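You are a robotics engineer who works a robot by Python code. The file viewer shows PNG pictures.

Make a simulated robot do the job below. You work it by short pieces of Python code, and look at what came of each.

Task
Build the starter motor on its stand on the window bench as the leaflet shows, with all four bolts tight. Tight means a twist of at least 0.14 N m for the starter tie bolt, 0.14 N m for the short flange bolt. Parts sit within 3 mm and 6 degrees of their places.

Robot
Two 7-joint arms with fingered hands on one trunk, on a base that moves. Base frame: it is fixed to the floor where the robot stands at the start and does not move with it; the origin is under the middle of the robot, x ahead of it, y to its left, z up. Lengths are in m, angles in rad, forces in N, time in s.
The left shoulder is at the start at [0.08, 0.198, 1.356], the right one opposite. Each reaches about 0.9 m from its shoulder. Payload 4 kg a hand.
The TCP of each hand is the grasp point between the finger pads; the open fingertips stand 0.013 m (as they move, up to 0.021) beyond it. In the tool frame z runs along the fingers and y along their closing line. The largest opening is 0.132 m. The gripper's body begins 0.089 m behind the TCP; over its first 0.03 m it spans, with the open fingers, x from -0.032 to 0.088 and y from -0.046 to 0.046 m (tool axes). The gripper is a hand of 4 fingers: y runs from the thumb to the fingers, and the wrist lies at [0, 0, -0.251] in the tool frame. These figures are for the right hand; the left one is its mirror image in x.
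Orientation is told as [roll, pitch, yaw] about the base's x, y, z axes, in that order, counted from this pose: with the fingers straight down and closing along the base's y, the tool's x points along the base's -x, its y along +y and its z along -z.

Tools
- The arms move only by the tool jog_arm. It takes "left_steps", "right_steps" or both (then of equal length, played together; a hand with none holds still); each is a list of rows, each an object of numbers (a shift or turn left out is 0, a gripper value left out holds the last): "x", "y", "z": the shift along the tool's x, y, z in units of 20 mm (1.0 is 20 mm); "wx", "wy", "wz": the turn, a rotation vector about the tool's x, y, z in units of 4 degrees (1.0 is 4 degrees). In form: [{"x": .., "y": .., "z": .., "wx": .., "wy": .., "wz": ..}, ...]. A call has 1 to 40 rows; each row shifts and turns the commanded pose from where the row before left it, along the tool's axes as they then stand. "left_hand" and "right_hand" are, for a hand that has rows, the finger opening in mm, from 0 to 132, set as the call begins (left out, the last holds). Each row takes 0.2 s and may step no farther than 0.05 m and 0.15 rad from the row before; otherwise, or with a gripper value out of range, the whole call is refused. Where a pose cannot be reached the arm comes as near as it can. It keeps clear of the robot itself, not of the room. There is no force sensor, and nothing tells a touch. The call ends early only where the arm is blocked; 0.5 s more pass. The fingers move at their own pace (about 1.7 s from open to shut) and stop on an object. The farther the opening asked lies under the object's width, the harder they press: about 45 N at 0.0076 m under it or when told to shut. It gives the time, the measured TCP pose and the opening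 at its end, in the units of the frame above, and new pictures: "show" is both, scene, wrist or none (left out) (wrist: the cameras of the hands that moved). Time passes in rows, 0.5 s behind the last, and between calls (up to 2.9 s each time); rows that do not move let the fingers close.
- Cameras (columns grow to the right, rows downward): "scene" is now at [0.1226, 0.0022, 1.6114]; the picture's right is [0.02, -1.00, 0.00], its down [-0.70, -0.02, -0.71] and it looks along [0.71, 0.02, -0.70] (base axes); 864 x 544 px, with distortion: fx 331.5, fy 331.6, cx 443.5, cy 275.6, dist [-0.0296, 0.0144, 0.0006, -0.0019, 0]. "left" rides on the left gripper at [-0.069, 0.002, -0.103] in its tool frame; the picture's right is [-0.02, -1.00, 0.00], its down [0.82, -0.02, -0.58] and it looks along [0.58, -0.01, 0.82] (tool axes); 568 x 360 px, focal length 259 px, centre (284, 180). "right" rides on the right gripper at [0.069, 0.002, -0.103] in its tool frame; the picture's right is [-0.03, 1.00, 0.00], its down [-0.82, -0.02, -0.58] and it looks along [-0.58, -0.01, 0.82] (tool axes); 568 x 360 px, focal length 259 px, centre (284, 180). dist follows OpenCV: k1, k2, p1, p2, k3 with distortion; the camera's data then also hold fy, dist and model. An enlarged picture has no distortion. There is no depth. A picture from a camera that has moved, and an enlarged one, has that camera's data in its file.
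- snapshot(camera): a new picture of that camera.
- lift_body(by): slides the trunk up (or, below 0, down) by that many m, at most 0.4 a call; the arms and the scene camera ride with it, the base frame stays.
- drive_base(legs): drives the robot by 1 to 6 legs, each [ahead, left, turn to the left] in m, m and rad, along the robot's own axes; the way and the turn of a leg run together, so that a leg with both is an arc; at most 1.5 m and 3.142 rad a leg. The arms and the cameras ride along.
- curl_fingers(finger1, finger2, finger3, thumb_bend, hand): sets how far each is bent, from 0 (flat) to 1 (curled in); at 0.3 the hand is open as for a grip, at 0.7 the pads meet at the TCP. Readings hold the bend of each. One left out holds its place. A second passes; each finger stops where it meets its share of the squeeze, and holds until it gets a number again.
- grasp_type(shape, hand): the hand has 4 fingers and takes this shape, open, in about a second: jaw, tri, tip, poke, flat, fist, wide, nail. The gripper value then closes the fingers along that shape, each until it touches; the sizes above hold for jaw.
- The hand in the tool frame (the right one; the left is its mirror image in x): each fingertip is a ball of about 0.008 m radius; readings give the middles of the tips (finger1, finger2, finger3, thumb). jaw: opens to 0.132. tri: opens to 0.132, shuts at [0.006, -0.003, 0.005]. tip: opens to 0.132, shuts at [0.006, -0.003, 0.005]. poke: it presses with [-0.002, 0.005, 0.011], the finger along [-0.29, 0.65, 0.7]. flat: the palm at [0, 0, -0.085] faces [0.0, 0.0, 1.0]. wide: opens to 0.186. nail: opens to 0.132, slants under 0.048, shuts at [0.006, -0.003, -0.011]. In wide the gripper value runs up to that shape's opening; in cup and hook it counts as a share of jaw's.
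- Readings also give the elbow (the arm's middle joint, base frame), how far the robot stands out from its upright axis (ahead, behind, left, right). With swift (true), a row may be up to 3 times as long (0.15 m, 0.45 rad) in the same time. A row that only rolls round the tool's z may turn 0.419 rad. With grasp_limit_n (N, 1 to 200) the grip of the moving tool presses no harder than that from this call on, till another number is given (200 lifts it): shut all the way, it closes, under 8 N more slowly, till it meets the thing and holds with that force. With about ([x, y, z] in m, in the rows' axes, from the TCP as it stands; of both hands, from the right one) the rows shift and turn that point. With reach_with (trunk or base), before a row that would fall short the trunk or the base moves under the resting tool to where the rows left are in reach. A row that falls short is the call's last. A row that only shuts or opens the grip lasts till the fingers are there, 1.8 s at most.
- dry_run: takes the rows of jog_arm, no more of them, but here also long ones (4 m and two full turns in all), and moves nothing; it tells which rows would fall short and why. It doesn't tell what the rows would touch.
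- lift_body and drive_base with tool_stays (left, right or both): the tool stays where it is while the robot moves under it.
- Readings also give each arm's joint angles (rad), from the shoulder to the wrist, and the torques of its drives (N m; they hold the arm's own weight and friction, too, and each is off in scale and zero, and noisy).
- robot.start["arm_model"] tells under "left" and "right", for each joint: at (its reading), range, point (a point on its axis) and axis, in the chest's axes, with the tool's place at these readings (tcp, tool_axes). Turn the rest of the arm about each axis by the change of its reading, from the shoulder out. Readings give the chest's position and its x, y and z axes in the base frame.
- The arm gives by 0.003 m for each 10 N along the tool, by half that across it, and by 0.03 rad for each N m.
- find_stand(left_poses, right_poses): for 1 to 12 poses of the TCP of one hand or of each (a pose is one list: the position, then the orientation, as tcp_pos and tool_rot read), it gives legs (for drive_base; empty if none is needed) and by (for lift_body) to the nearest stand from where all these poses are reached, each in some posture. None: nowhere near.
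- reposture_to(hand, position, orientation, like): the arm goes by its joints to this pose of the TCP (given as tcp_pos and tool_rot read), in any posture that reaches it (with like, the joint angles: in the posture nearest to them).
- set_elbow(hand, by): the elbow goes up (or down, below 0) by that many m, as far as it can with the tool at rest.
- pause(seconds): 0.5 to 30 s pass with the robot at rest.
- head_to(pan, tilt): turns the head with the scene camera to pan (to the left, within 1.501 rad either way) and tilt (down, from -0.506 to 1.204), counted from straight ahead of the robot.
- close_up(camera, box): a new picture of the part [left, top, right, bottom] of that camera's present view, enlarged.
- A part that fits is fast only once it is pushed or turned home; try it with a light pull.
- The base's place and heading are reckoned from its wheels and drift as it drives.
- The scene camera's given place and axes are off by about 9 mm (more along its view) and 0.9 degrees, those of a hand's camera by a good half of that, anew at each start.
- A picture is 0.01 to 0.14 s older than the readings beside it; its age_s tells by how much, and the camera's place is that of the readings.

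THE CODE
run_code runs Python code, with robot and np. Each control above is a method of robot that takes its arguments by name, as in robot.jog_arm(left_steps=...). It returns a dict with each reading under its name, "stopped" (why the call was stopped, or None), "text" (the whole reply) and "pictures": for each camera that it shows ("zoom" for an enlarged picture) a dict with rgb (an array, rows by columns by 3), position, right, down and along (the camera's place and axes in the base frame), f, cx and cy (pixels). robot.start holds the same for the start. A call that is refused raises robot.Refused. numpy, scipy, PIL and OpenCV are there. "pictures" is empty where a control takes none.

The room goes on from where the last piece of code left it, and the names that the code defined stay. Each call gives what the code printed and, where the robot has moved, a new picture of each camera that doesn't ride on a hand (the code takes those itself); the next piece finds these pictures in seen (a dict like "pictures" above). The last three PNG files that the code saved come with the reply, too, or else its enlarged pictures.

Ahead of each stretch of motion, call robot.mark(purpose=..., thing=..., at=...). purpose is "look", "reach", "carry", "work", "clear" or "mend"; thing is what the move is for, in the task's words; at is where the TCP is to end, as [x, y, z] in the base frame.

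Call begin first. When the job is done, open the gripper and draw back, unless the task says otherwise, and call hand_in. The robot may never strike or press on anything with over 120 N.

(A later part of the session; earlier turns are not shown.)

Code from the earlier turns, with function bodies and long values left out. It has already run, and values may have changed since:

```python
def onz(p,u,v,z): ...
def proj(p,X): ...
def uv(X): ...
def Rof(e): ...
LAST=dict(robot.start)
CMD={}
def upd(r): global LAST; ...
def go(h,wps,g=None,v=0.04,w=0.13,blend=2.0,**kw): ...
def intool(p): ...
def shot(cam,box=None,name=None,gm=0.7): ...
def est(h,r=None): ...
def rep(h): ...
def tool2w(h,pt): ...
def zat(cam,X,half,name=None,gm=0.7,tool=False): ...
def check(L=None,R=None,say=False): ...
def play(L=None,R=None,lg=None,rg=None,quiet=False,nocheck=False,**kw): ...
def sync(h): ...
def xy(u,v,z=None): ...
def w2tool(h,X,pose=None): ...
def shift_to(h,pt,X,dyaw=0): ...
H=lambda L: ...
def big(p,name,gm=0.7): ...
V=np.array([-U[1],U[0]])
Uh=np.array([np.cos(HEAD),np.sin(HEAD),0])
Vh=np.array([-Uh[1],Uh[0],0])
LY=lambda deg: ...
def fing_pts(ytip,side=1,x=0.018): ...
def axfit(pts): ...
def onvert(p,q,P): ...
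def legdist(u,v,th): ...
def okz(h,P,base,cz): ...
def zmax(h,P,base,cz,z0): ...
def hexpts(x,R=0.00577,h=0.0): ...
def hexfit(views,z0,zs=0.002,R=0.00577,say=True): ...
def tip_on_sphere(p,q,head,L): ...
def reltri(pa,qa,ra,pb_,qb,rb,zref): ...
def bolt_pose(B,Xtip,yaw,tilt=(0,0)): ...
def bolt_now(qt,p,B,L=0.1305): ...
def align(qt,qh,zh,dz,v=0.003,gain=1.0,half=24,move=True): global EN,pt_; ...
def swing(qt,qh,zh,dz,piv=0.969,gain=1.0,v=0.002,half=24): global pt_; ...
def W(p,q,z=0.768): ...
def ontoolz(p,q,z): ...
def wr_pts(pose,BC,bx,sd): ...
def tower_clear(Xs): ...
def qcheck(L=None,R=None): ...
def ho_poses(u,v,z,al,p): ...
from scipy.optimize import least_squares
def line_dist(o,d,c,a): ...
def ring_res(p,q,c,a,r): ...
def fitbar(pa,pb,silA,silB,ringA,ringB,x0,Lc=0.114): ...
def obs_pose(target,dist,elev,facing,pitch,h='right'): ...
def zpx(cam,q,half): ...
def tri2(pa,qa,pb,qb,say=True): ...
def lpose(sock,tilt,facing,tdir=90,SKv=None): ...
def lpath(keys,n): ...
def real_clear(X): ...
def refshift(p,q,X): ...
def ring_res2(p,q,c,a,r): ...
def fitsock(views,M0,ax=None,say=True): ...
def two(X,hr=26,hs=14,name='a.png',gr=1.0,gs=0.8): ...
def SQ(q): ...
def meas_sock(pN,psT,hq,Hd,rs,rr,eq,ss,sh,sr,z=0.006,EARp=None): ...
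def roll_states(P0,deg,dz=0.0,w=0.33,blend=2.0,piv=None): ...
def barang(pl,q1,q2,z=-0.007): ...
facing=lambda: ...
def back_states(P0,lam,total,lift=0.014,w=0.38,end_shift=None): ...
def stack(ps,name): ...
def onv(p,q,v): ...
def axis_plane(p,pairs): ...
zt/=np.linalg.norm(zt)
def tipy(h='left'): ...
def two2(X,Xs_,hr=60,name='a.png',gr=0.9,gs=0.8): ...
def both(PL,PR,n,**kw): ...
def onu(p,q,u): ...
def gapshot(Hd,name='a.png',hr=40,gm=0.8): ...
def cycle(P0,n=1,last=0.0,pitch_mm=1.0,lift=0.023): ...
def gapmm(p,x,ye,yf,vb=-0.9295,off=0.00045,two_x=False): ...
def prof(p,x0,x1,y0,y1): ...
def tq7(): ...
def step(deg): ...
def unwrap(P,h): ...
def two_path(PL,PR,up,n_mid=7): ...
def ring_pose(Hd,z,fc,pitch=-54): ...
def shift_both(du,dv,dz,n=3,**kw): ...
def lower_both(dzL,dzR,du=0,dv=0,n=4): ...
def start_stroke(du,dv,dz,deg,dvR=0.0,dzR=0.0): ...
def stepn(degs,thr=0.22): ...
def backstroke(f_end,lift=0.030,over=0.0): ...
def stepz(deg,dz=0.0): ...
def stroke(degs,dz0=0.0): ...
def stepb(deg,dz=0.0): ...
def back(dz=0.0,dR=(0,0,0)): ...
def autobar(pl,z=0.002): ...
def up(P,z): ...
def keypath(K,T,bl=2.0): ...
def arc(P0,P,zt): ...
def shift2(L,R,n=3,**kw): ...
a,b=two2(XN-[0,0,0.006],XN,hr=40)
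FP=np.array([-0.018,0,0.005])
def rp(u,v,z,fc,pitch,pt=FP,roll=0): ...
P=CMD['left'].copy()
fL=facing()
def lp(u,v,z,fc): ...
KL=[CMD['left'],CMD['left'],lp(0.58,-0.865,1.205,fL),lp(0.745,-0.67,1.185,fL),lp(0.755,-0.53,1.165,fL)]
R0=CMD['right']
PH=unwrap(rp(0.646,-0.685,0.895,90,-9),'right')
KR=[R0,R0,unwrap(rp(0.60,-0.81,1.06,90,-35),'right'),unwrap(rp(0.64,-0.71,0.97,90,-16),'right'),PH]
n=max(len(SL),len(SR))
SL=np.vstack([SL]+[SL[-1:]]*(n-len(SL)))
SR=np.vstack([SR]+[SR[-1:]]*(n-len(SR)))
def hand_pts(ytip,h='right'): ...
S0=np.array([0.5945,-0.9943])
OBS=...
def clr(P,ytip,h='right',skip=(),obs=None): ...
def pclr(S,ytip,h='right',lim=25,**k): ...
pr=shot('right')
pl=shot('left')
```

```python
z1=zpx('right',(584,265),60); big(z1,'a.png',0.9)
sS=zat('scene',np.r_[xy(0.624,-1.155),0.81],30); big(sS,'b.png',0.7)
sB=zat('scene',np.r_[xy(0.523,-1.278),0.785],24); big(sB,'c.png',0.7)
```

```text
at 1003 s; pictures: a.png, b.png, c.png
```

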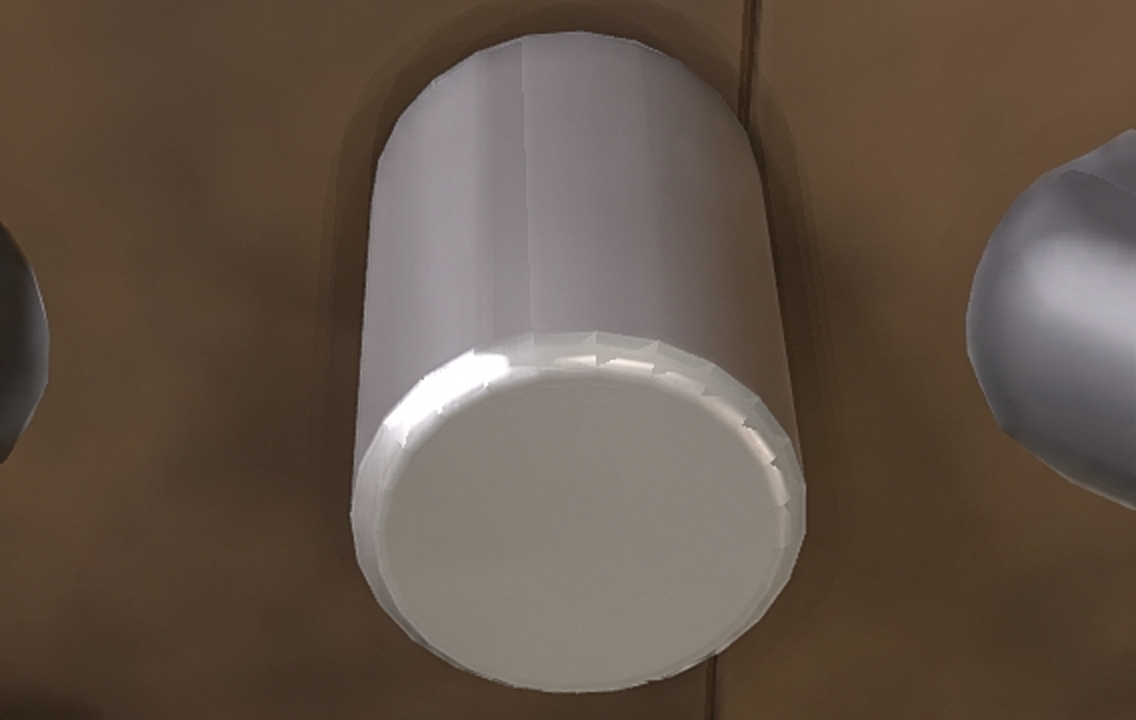

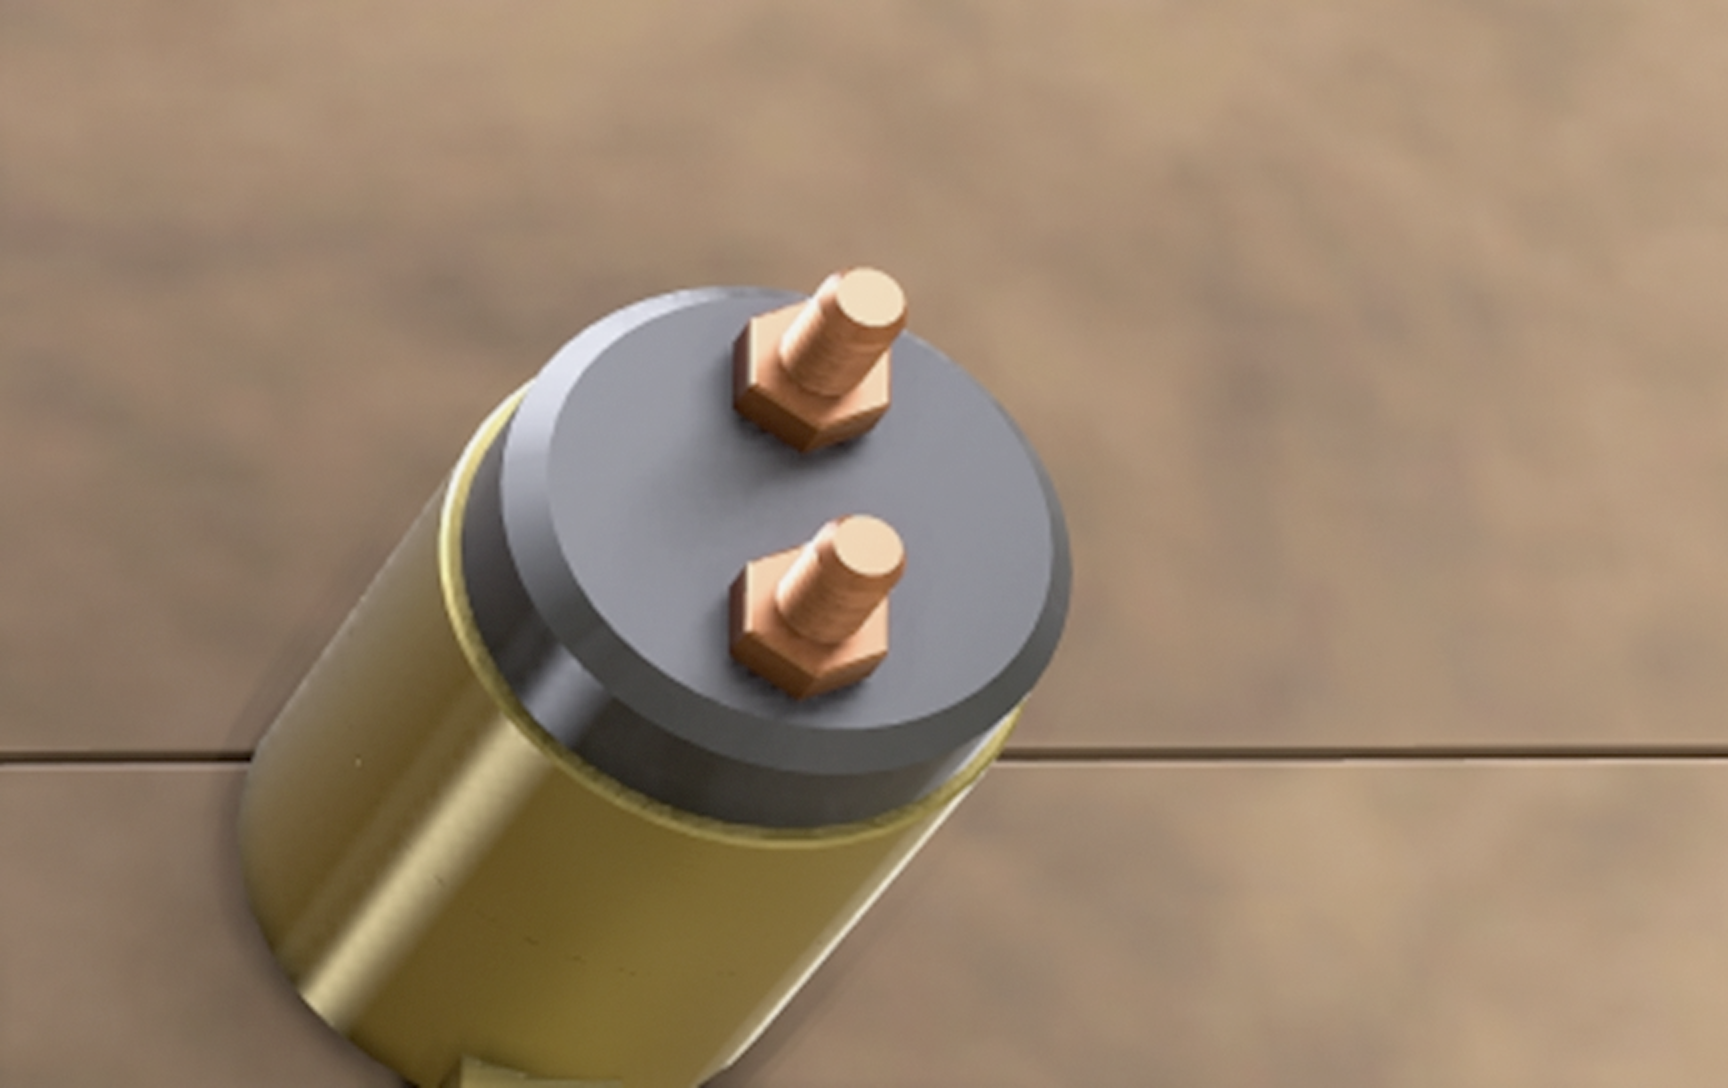

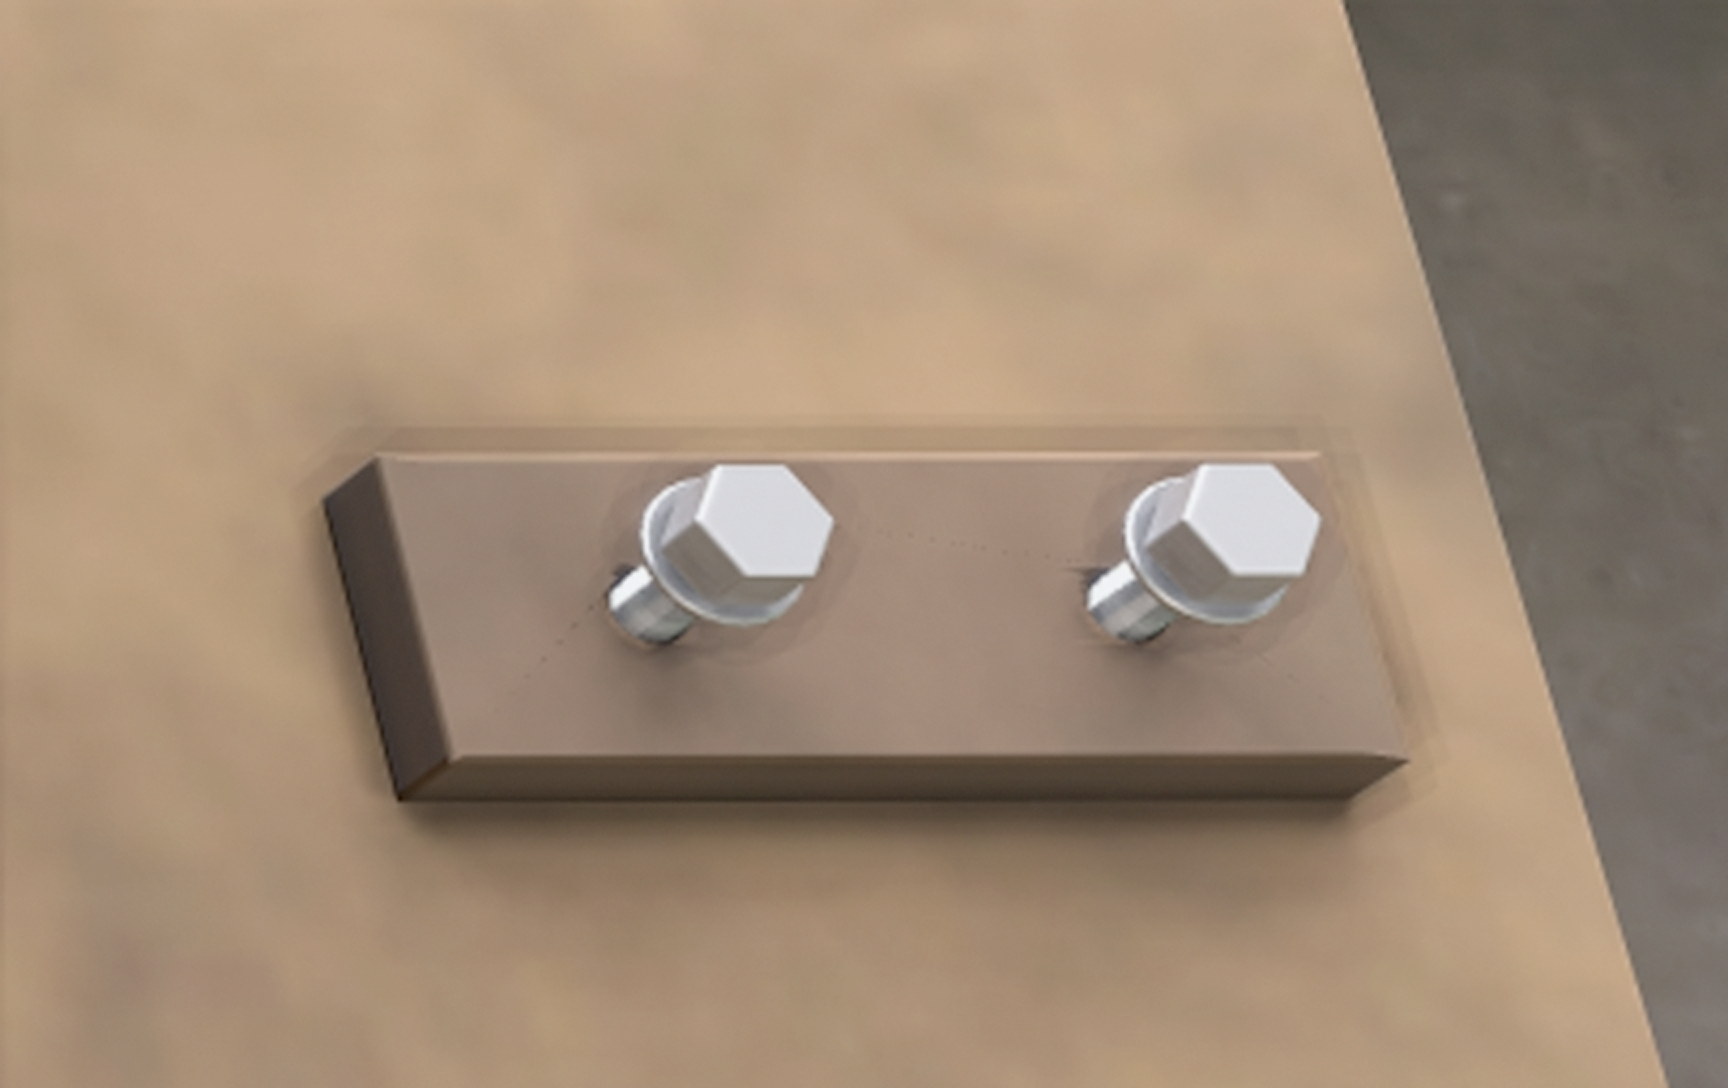

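```python
def circfit(p,Q,z,r=None):
    P=np.array([onz(p,*q,z) for q in H(Q)])[:,:2]
    if r is None:
        s=least_squares(lambda c:(np.linalg.norm(P-c[:2],axis=1)-c[2])*1e3,np.r_[P.mean(0),0.015],x_scale=1e-3); c=s.x
    else:
        s=least_squares(lambda c:(np.linalg.norm(P-c,axis=1)-r)*1e3,P.mean(0)+1e-4,x_scale=1e-3); c=np.r_[s.x,r]
    return c,np.abs(s.fun).max()
top=[(351,515),(806,510),(597,331),(385,418),(758,398),(410,636),(745,637),(475,350),(660,341)]
bot=[(577,31),(435,78),(682,61),(378,160),(752,140),(520,38)]
for z in (0.792,0.795,0.798): c,e=circfit(z1,top,z); print(z,uv(c[:2]),round(c[2]*1000,2),round(e,2))
for z in (0.757,0.760,0.763): c,e=circfit(z1,bot,z); print(z,uv(c[:2]),round(c[2]*1000,2),round(e,2))
```

```text
0.792 [ 0.6449 -0.679 ] 15.29 0.2
0.795 [ 0.645  -0.6813] 14.94 0.2
0.798 [ 0.6451 -0.6836] 14.59 0.2
0.757 [ 0.6448 -0.6815] 15.13 0.06
0.76 [ 0.6449 -0.6833] 14.86 0.06
0.763 [ 0.6449 -0.6851] 14.58 0.06
at 1003 s; pictures: none, as the robot has not moved
```

```python
XP=np.r_[xy(0.6449,-0.6828),0.7905]
P=shift_to('right',FP,XP); P[2]+=0.001
robot.mark(purpose='reach',thing='plunger',at=[float(x) for x in P[:3]])
Pm=P.copy(); Pm[2]+=0.022
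go('right',[Pm,P],v=0.014)
print(uv(tool2w('right',FP)),uv(est('left')[:3]))
z1=zat('right',np.array([-0.018,0,0.008]),70,tool=True); big(z1,'a.png',0.9)
print([np.round(2*np.array(proj(intool(z1),np.array(t)))) for t in LAST['right_fingertips']])
```

```text
right t 1004.5 pos [ 0.8076 -0.5031  0.7928] rot [ 0.0033 -0.157   1.8377] err mm [-1.3  0.5 -0.8] mrad [1. 1. 0.] grip 0.0413
   q [-0.454, 0.421, 0.361, 0.71, 2.763, 1.71, -0.084] tq [-0.59, 14.73, 11.52, 4.94, 0.25, 0.01, 0.04] elbow [0.5881, -0.7421, 1.1] chest z 1.3496
[ 0.6438 -0.682   0.7907] [ 0.7561 -0.5258  1.0997]
[array([1101., -156.]), array([1040.,  388.]), array([ 99., 396.]), array([  18., -162.])]
at 1004 s; pictures: scene, a.png
```

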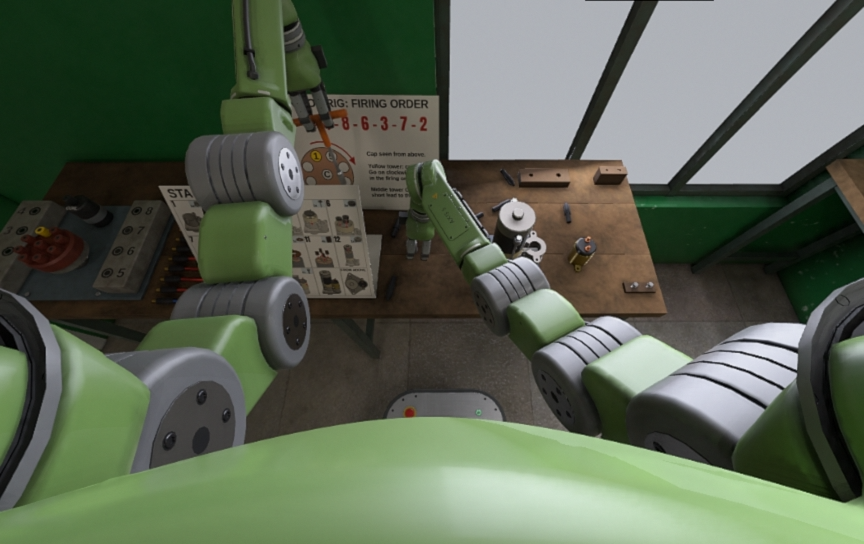

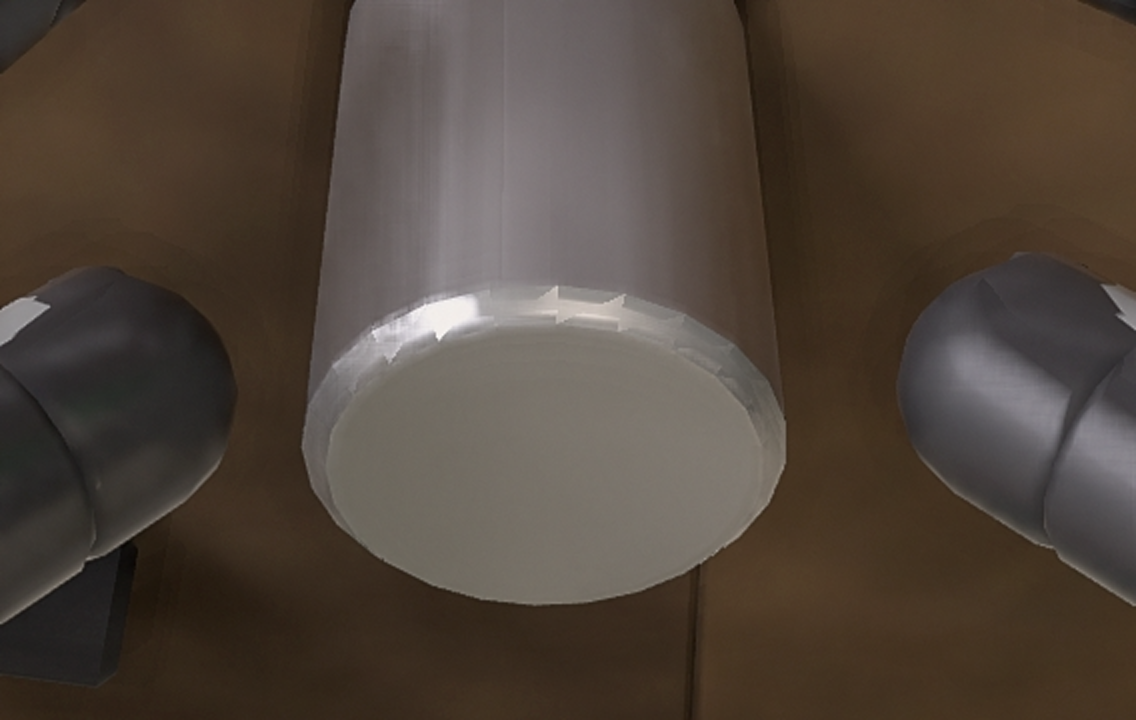

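```python
P=CMD['right'].copy(); P[:3]+=0.0013*Uh
play(R=np.array([P]*4),rg=20,grasp_limit_n=20,quiet=True)
print(LAST['right_fingertips'],uv(tool2w('right',FP)))
z1=zat('right',np.array([-0.018,0,0.015]),80,tool=True); big(z1,'a.png',0.9)
```

```text
[[0.0183, 0.0025, -0.0022], [-0.0182, 0.0184, 0.0044], [-0.0176, -0.0191, 0.0037], [0.019, -0.0088, 0.0005]] [ 0.6459 -0.6826  0.79  ]
at 1006 s; pictures: scene, a.png
```

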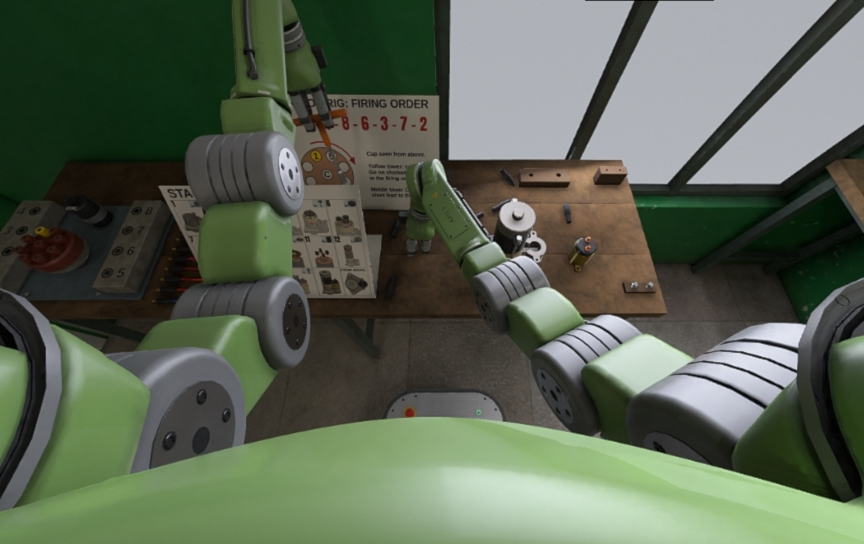

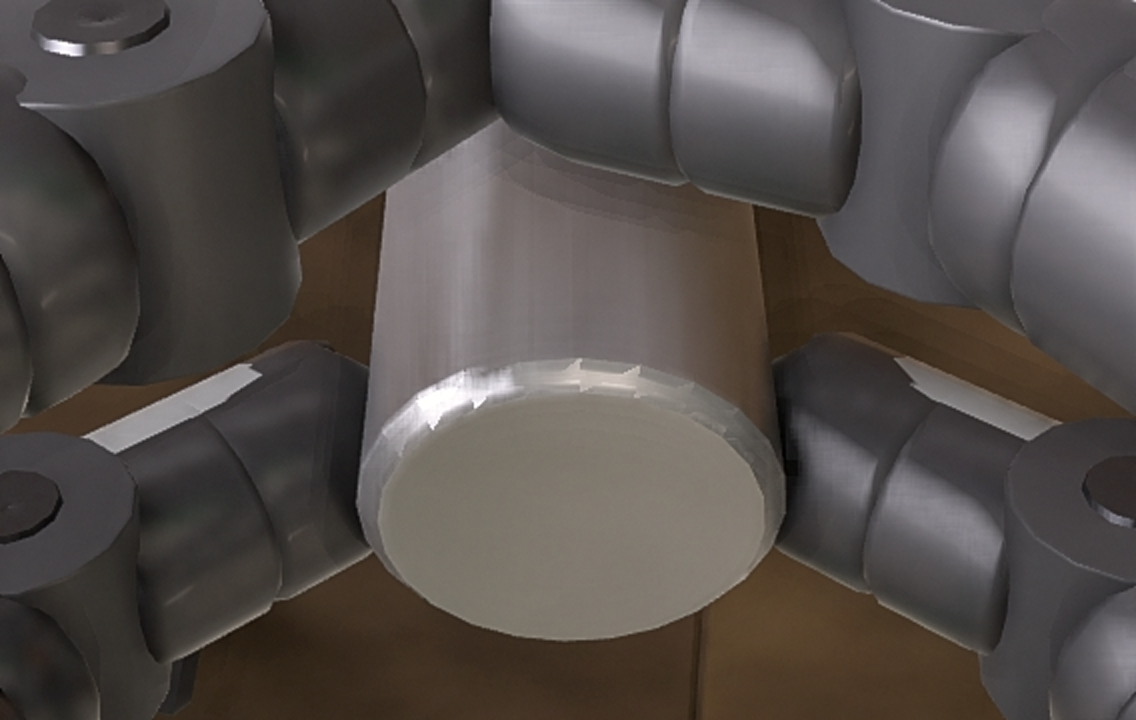

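```python
top=[(356,505),(787,500),(581,358),(385,418),(740,405),(372,552),(772,545),(465,372),(640,366)]
for z in (0.793,0.795,0.797):
    c,e=circfit(z1,top,z); print(z,uv(c[:2]),round(c[2]*1000,2),round(e,2),np.round(w2tool('right',np.r_[c[:2],z])*1000,1))
R0=CMD['right']; U=lambda *a,**k:unwrap(rp(*a,**k),'right')
PB=U(0.5945,-0.9943,0.912,90,-9)
a=R0.copy(); a[2]+=0.03
opts={'over':([R0,a,U(0.645,-0.80,1.0,90,-9),U(0.645,-0.87,1.035,90,-9),U(0.63,-0.98,1.035,90,-9),U(0.5945,-1.0,0.97,90,-9),PB],[0,2,7.5,10,13.5,16.5,19.5]),
'back':([R0,a,U(0.715,-0.84,0.93,90,-9),U(0.715,-0.96,0.95,90,-9),U(0.66,-1.015,0.945,90,-9),U(0.5945,-0.998,0.935,90,-9),PB],[0,2,8,11.5,14,16.5,18])}
OBS['sol']=(0.624,-1.155,0.027,0.76,0.855)
for k,(K,T) in opts.items():
    S=keypath(K,T,2.5); ok,t=qcheck(R=S); print(k,len(S),ok,t[:200],pclr(S,0.019),np.linalg.norm(np.diff(S[:,:3],axis=0),axis=1).max())
```

```text
0.793 [ 0.646  -0.6791] 15.49 0.37 [-21.9  -0.1   2.6]
0.795 [ 0.646  -0.6814] 15.13 0.36 [-19.9  -0.1   0.2]
0.797 [ 0.646  -0.6838] 14.77 0.35 [-17.9  -0.   -2.1]
Traceback (most recent call last):
  File "code527", line 5, in <module>
    PB=U(0.5945,-0.9943,0.912,90,-9)
  File "code527", line 4, in <lambda>
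    R0=CMD['right']; U=lambda *a,**k:unwrap(rp(*a,**k),'right')
                                            ~~^^^^^^^^
  File "code518", line 2, in rp
    def rp(u,v,z,fc,pitch,pt=FP,roll=0): return at(np.r_[xy(u,v),z],pt,TH+np.radians(fc),pitch=np.radians(pitch),roll=np.radians(roll))
                                                         ~~^^^^^
  File "code50", line 74, in xy
    P=U*u+V*v
      ~^~
TypeError: unsupported operand type(s) for *: 'function' and 'float'
at 1006 s; pictures: none, as the robot has not moved
```

```python
print(V,Vh,Uh)
U=Uh[:len(V)].copy()
print(xy(0.5,-0.9),uv(xy(0.5,-0.9)))
def RP(*a,**k): return unwrap(rp(*a,**k),'right')
R0=CMD['right']; PB=RP(0.5945,-0.9943,0.912,90,-9)
a=R0.copy(); a[2]+=0.03
opts={'over':([R0,a,RP(0.645,-0.80,1.0,90,-9),RP(0.645,-0.87,1.035,90,-9),RP(0.63,-0.98,1.035,90,-9),RP(0.5945,-1.0,0.97,90,-9),PB],[0,2,7.5,10,13.5,16.5,19.5]),
'back':([R0,a,RP(0.715,-0.84,0.93,90,-9),RP(0.715,-0.96,0.95,90,-9),RP(0.66,-1.015,0.945,90,-9),RP(0.5945,-0.998,0.935,90,-9),PB],[0,2,8,11.5,14,16.5,18])}
OBS['sol']=(0.624,-1.155,0.027,0.76,0.855)
for k,(K,T) in opts.items():
    S=keypath(K,T,2.5); ok,t=qcheck(R=S); print(k,len(S),ok,t[:300],pclr(S,0.019),np.linalg.norm(np.diff(S[:,:3],axis=0),axis=1).max())
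```

```text
[-0.2672  0.9636] [-0.2698  0.9629  0.    ] [0.9629 0.2698 0.    ]
[ 0.722  -0.7324] [ 0.4976 -0.8987]
over 22 True  {'bench': (18.6, 0), 'tower': (21.1, 15), 'knob': (16.1, 11)} 0.03865827043250305
back 21 True  {'bench': (18.5, 0), 'earF': (2.3, 10), 'tower': (18.1, 11), 'tieF': (6.8, 10)} 0.03367432613459212
at 1006 s; pictures: scene
```

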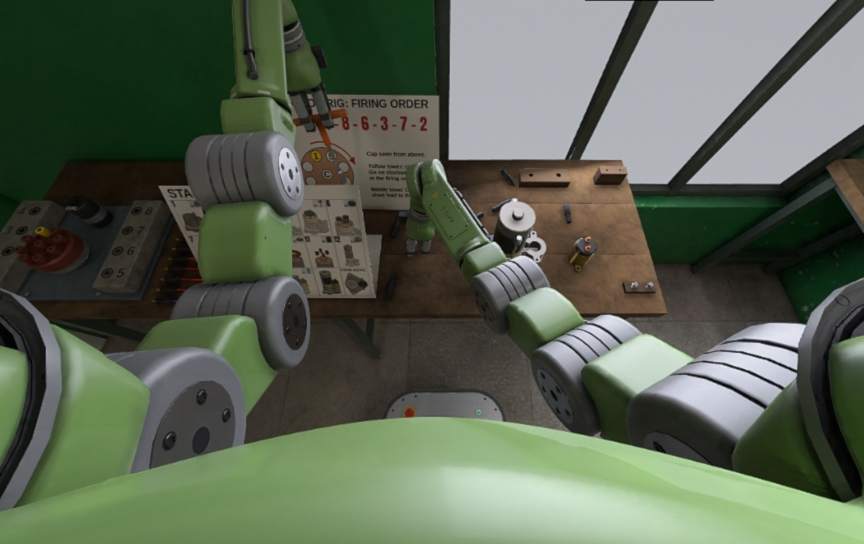

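```python
U=np.array([V[1],-V[0]]); print(uv(xy(0.5,-0.9)),uv(tool2w('right',FP)))
def clr(P,ytip,h='right',skip=(),obs=None,extra=None):
    pts,r=hand_pts(ytip,h)
    if extra is not None: pts=np.vstack([pts,extra[0]]); r=np.r_[r,extra[1]]
    Wd=P[:3]+pts@Rof(P[3:]).T; u=Wd[:,:2]@U; v=Wd[:,:2]@V; z=Wd[:,2]; out={}
    for k,(cu,cv,R,z0,z1) in (obs or OBS).items():
        if k in skip: continue
        dr=np.hypot(u-cu,v-cv)-R; dz=np.maximum(z-z1,z0-z)
        d=np.where((dr<0)&(dz<0),np.maximum(dr,dz),np.hypot(np.maximum(dr,0),np.maximum(dz,0)))-r; out[k]=round(d.min()*1000,1)
    out['bench']=round((z-r-0.76).min()*1000,1)
    return out
PLt=np.array([-0.0179,0,-0.0021]); PLax=Rof(est('right')[3:]).T@np.array([0,0,-1.0])
ang=np.linspace(0,2*np.pi,12,endpoint=False); e1=np.cross(PLax,[0,1,0]); 
EX=(np.array([PLt+0.037*PLax+0.0147*(np.cos(t)*e1+np.sin(t)*np.array([0,1,0])) for t in ang]),np.zeros(12))
PB=RP(0.5945,-0.9943,0.912,90,-9)
K=[R0,a,RP(0.645,-0.79,1.0,90,-9),RP(0.645,-0.86,1.04,90,-9),RP(0.632,-0.985,1.04,90,-9),RP(0.5945,-1.002,0.97,90,-9),PB]
S=keypath(K,[0,2.5,8,10.5,14.5,17.5,21],2.5); ok,t=qcheck(R=S); print(len(S),ok,t[:300],pclr(S,0.019,extra=EX))
```

```text
[ 0.5 -0.9] [ 0.6459 -0.6826  0.79  ]
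24 True  {'bench': (4.0, 0), 'tower': (15.2, 16), 'knob': (15.5, 13), 'flange': (21.0, 23)}
at 1006 s; pictures: scene
```

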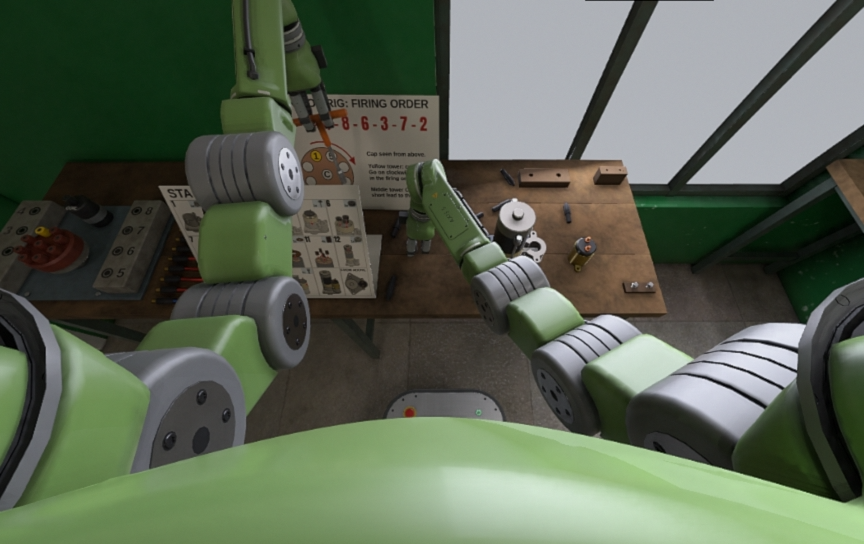

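```python
robot.mark(purpose='carry',thing='plunger',at=[float(x) for x in PB[:3]])
play(R=S,L=np.array([CMD['left']]))
print(LAST['right_fingertips'],uv(tool2w('right',FP)))
pr=shot('right'); big(pr,'a.png',0.9)
sS=zat('scene',np.r_[xy(0.5945,-0.9943),0.875],22); big(sS,'b.png',0.7)
```

```text
left t 1011.8 pos [ 0.8693 -0.3073  1.0998] rot [0.0036 0.0021 2.0959] err mm [ 0.3 -2.6 -0.9] mrad [ 1. -1. -1.] grip 0.0032
   q [0.077, 0.717, 0.806, 0.445, 1.054, -2.585, -1.909] tq [0.51, 19.23, 14.71, 6.48, 0.06, 0.01, 0.06] elbow [0.5896, -0.409, 1.2682] chest z 1.3667
right t 1011.8 pos [ 0.8418 -0.8184  0.912 ] rot [-0.0041 -0.1608  1.839 ] err mm [-1.8 -1.2 -2.2] mrad [-4. -4. -2.] grip 0.0203
   q [0.208, -0.229, 1.112, 0.925, 2.454, 2.316, -1.019] tq [-1.09, 8.7, 12.33, 5.35, 0.09, 0.18, 0.06] elbow [0.5426, -0.875, 1.1262] chest z 1.3667
[[0.0174, 0.0181, 0.0061], [-0.018, 0.0173, 0.0056], [-0.0176, -0.0179, 0.0057], [0.0184, -0.0181, 0.0055]] [ 0.5925 -0.995   0.9099]
at 1012 s; pictures: scene, a.png, b.png
```

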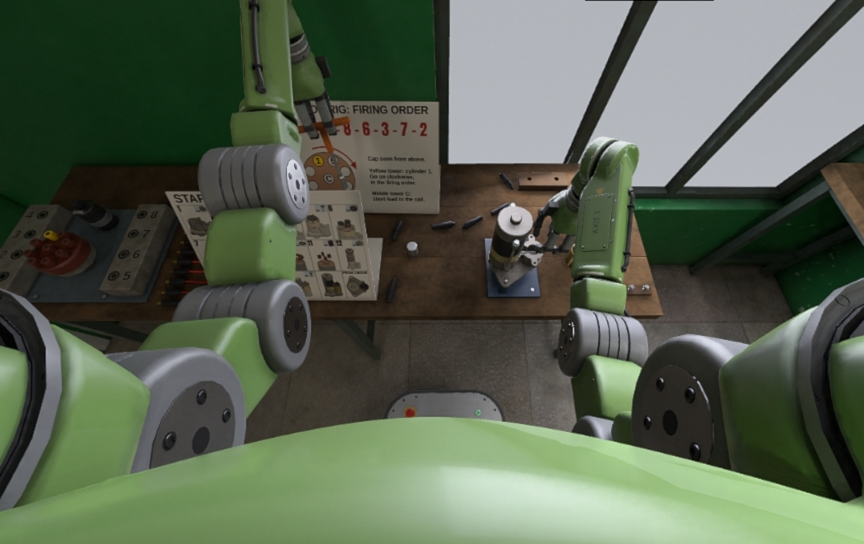

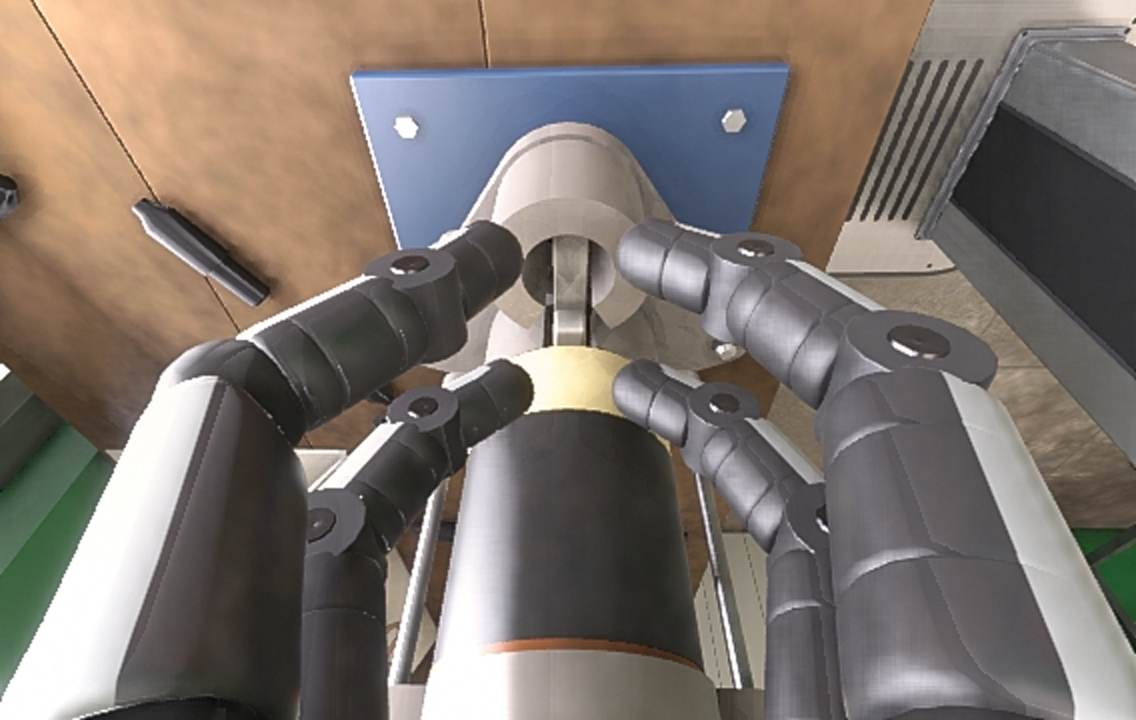

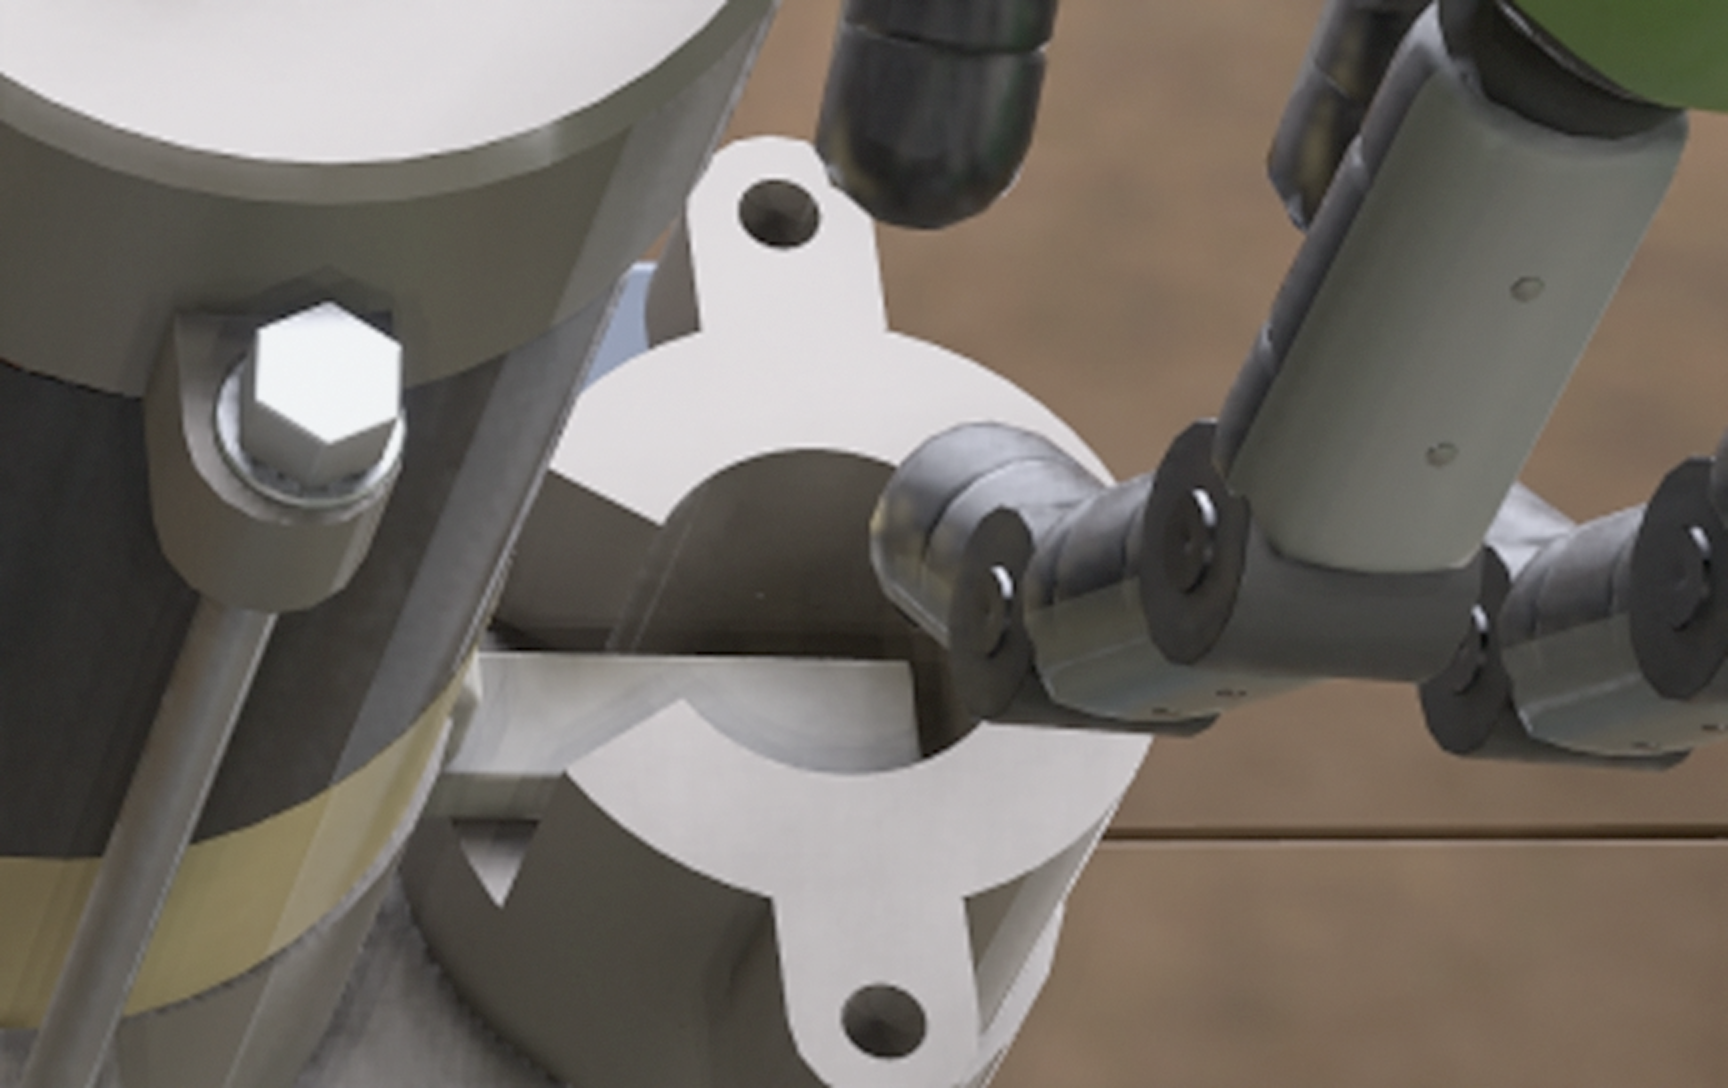

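```python
zb=zpx('right',(568,275),60); big(zb,'a.png',1.0)
sP=zat('scene',np.r_[xy(0.646,-0.683),0.78],16); big(sP,'b.png',0.7)
zt=zpx('right',(568,600),110); big(zt,'c.png',1.0)
```

```text
Traceback (most recent call last):
  File "code531", line 3, in <module>
    zt=zpx('right',(568,600),110); big(zt,'c.png',1.0)
  File "code411", line 3, in zpx
    return shot(cam,[u-half,v-hh,u+half,v+hh])
  File "code23", line 20, in shot
    else: p=robot.close_up(camera=cam,box=[int(round(b)) for b in box])['pictures']['zoom']
            ~~~~~~~~~~~~~~^^^^^^^^^^^^^^^^^^^^^^^^^^^^^^^^^^^^^^^^^^^^^
Refused: 369 is not a number from 0 to 360
at 1012 s; pictures: a.png, b.png
```

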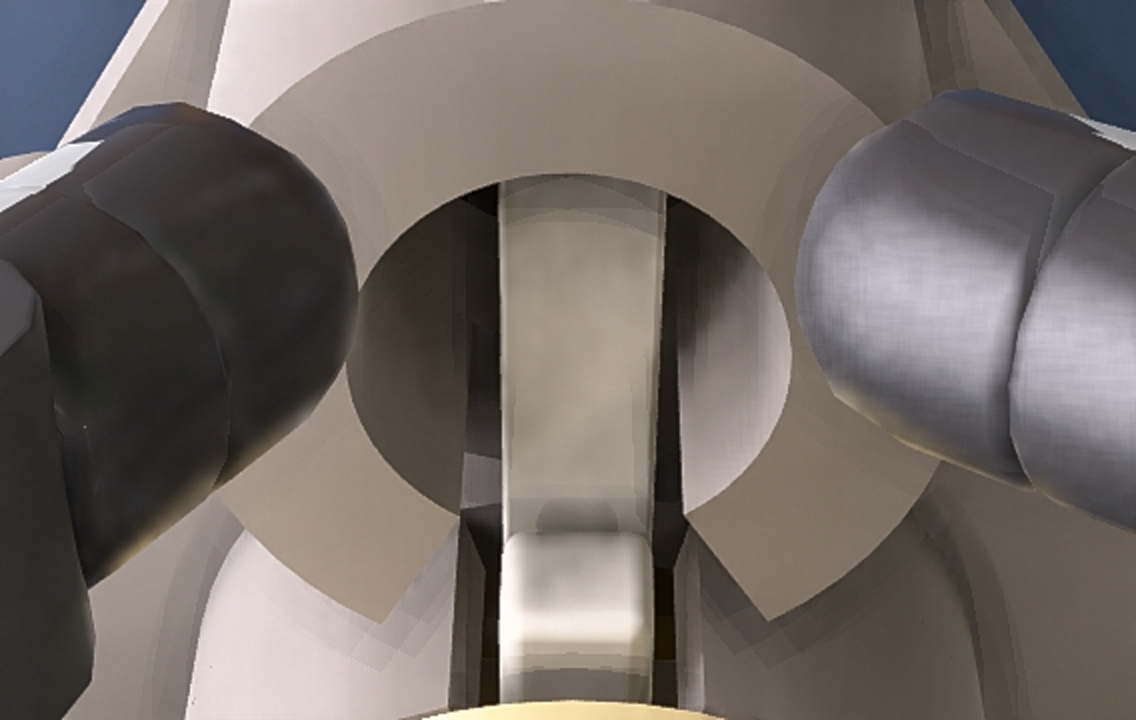

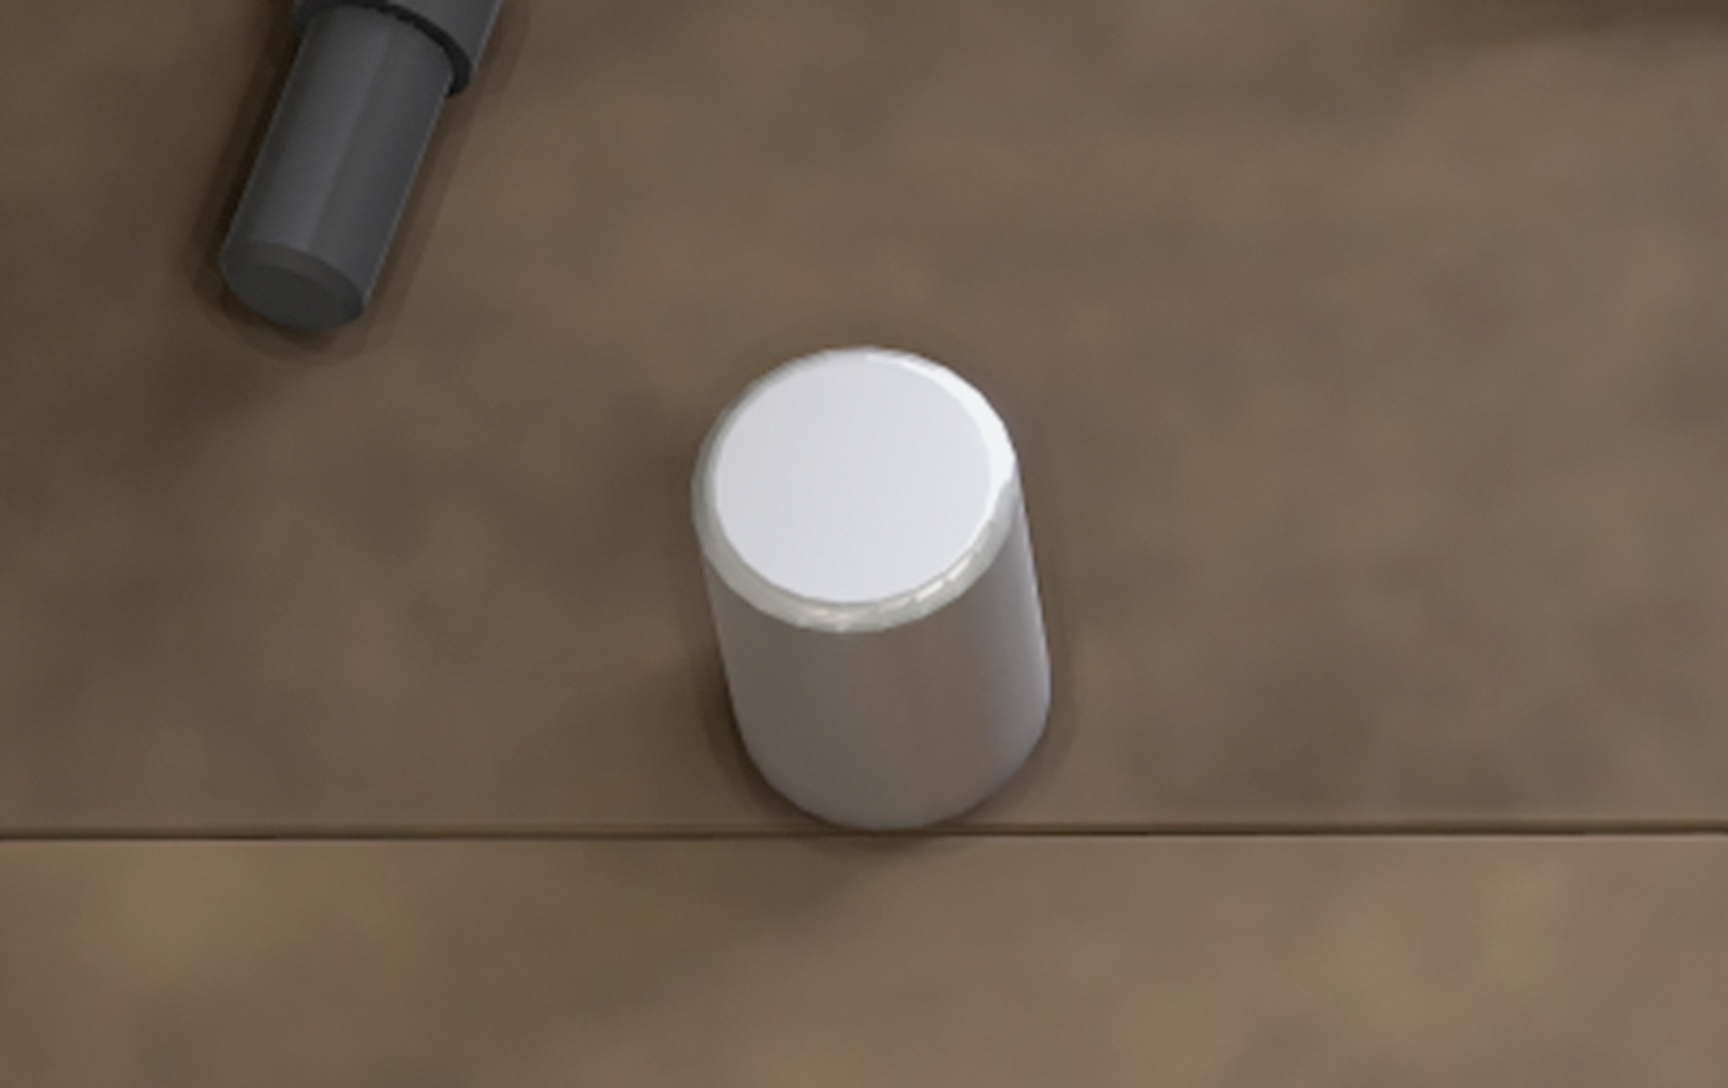

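```python
bore=[(568,174),(500,183),(665,190),(346,362),(791,355),(459,516),(686,513),(400,238),(745,247),(385,455),(752,455)]
for z in (0.857,0.859,0.861,0.863): c,e=circfit(zb,bore,z); print(z,uv(c[:2]),round(c[2]*1000,2),round(e,2))
for z in (0.859,0.861): c,e=circfit(zb,[(382,623),(768,621),(580,0),(250,123),(890,120),(243,528),(910,508)],z); print('outer',z,uv(c[:2]),round(c[2]*1000,2),round(e,2))
for z in (0.795,): c,e=circfit(sP,[(692,495),(1018,475),(850,632),(725,578),(975,570)],z); print('plunger scene',uv(c[:2]),c[2])
c,e=circfit(sS,[(810,448),(663,524),(688,700),(850,773),(975,722),(730,468)],0.861); print('bore scene',uv(c[:2]),c[2],e)
print('ears scene',uv(onz(sS,*H([(779,214)])[0],0.861)),uv(onz(sS,*H([(884,1021)])[0],0.861)))
zt=shot('right',[190,241,378,360]); big(zt,'c.png',1.0)
```

```text
0.857 [ 0.5944 -0.993 ] 15.39 0.2
0.859 [ 0.5943 -0.9944] 15.17 0.19
0.861 [ 0.5943 -0.9959] 14.95 0.19
0.863 [ 0.5942 -0.9973] 14.73 0.19
outer 0.859 [ 0.5943 -0.9945] 27.49 0.37
outer 0.861 [ 0.5942 -0.9959] 27.09 0.36
plunger scene [ 0.6442 -0.6822] 0.01433959930728769
bore scene [ 0.5966 -0.9944] 0.014798180699586714 0.15885406972476235
ears scene [ 0.6335 -0.9945  0.861 ] [ 0.5596 -0.9945  0.861 ]
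at 1012 s; pictures: c.png
```

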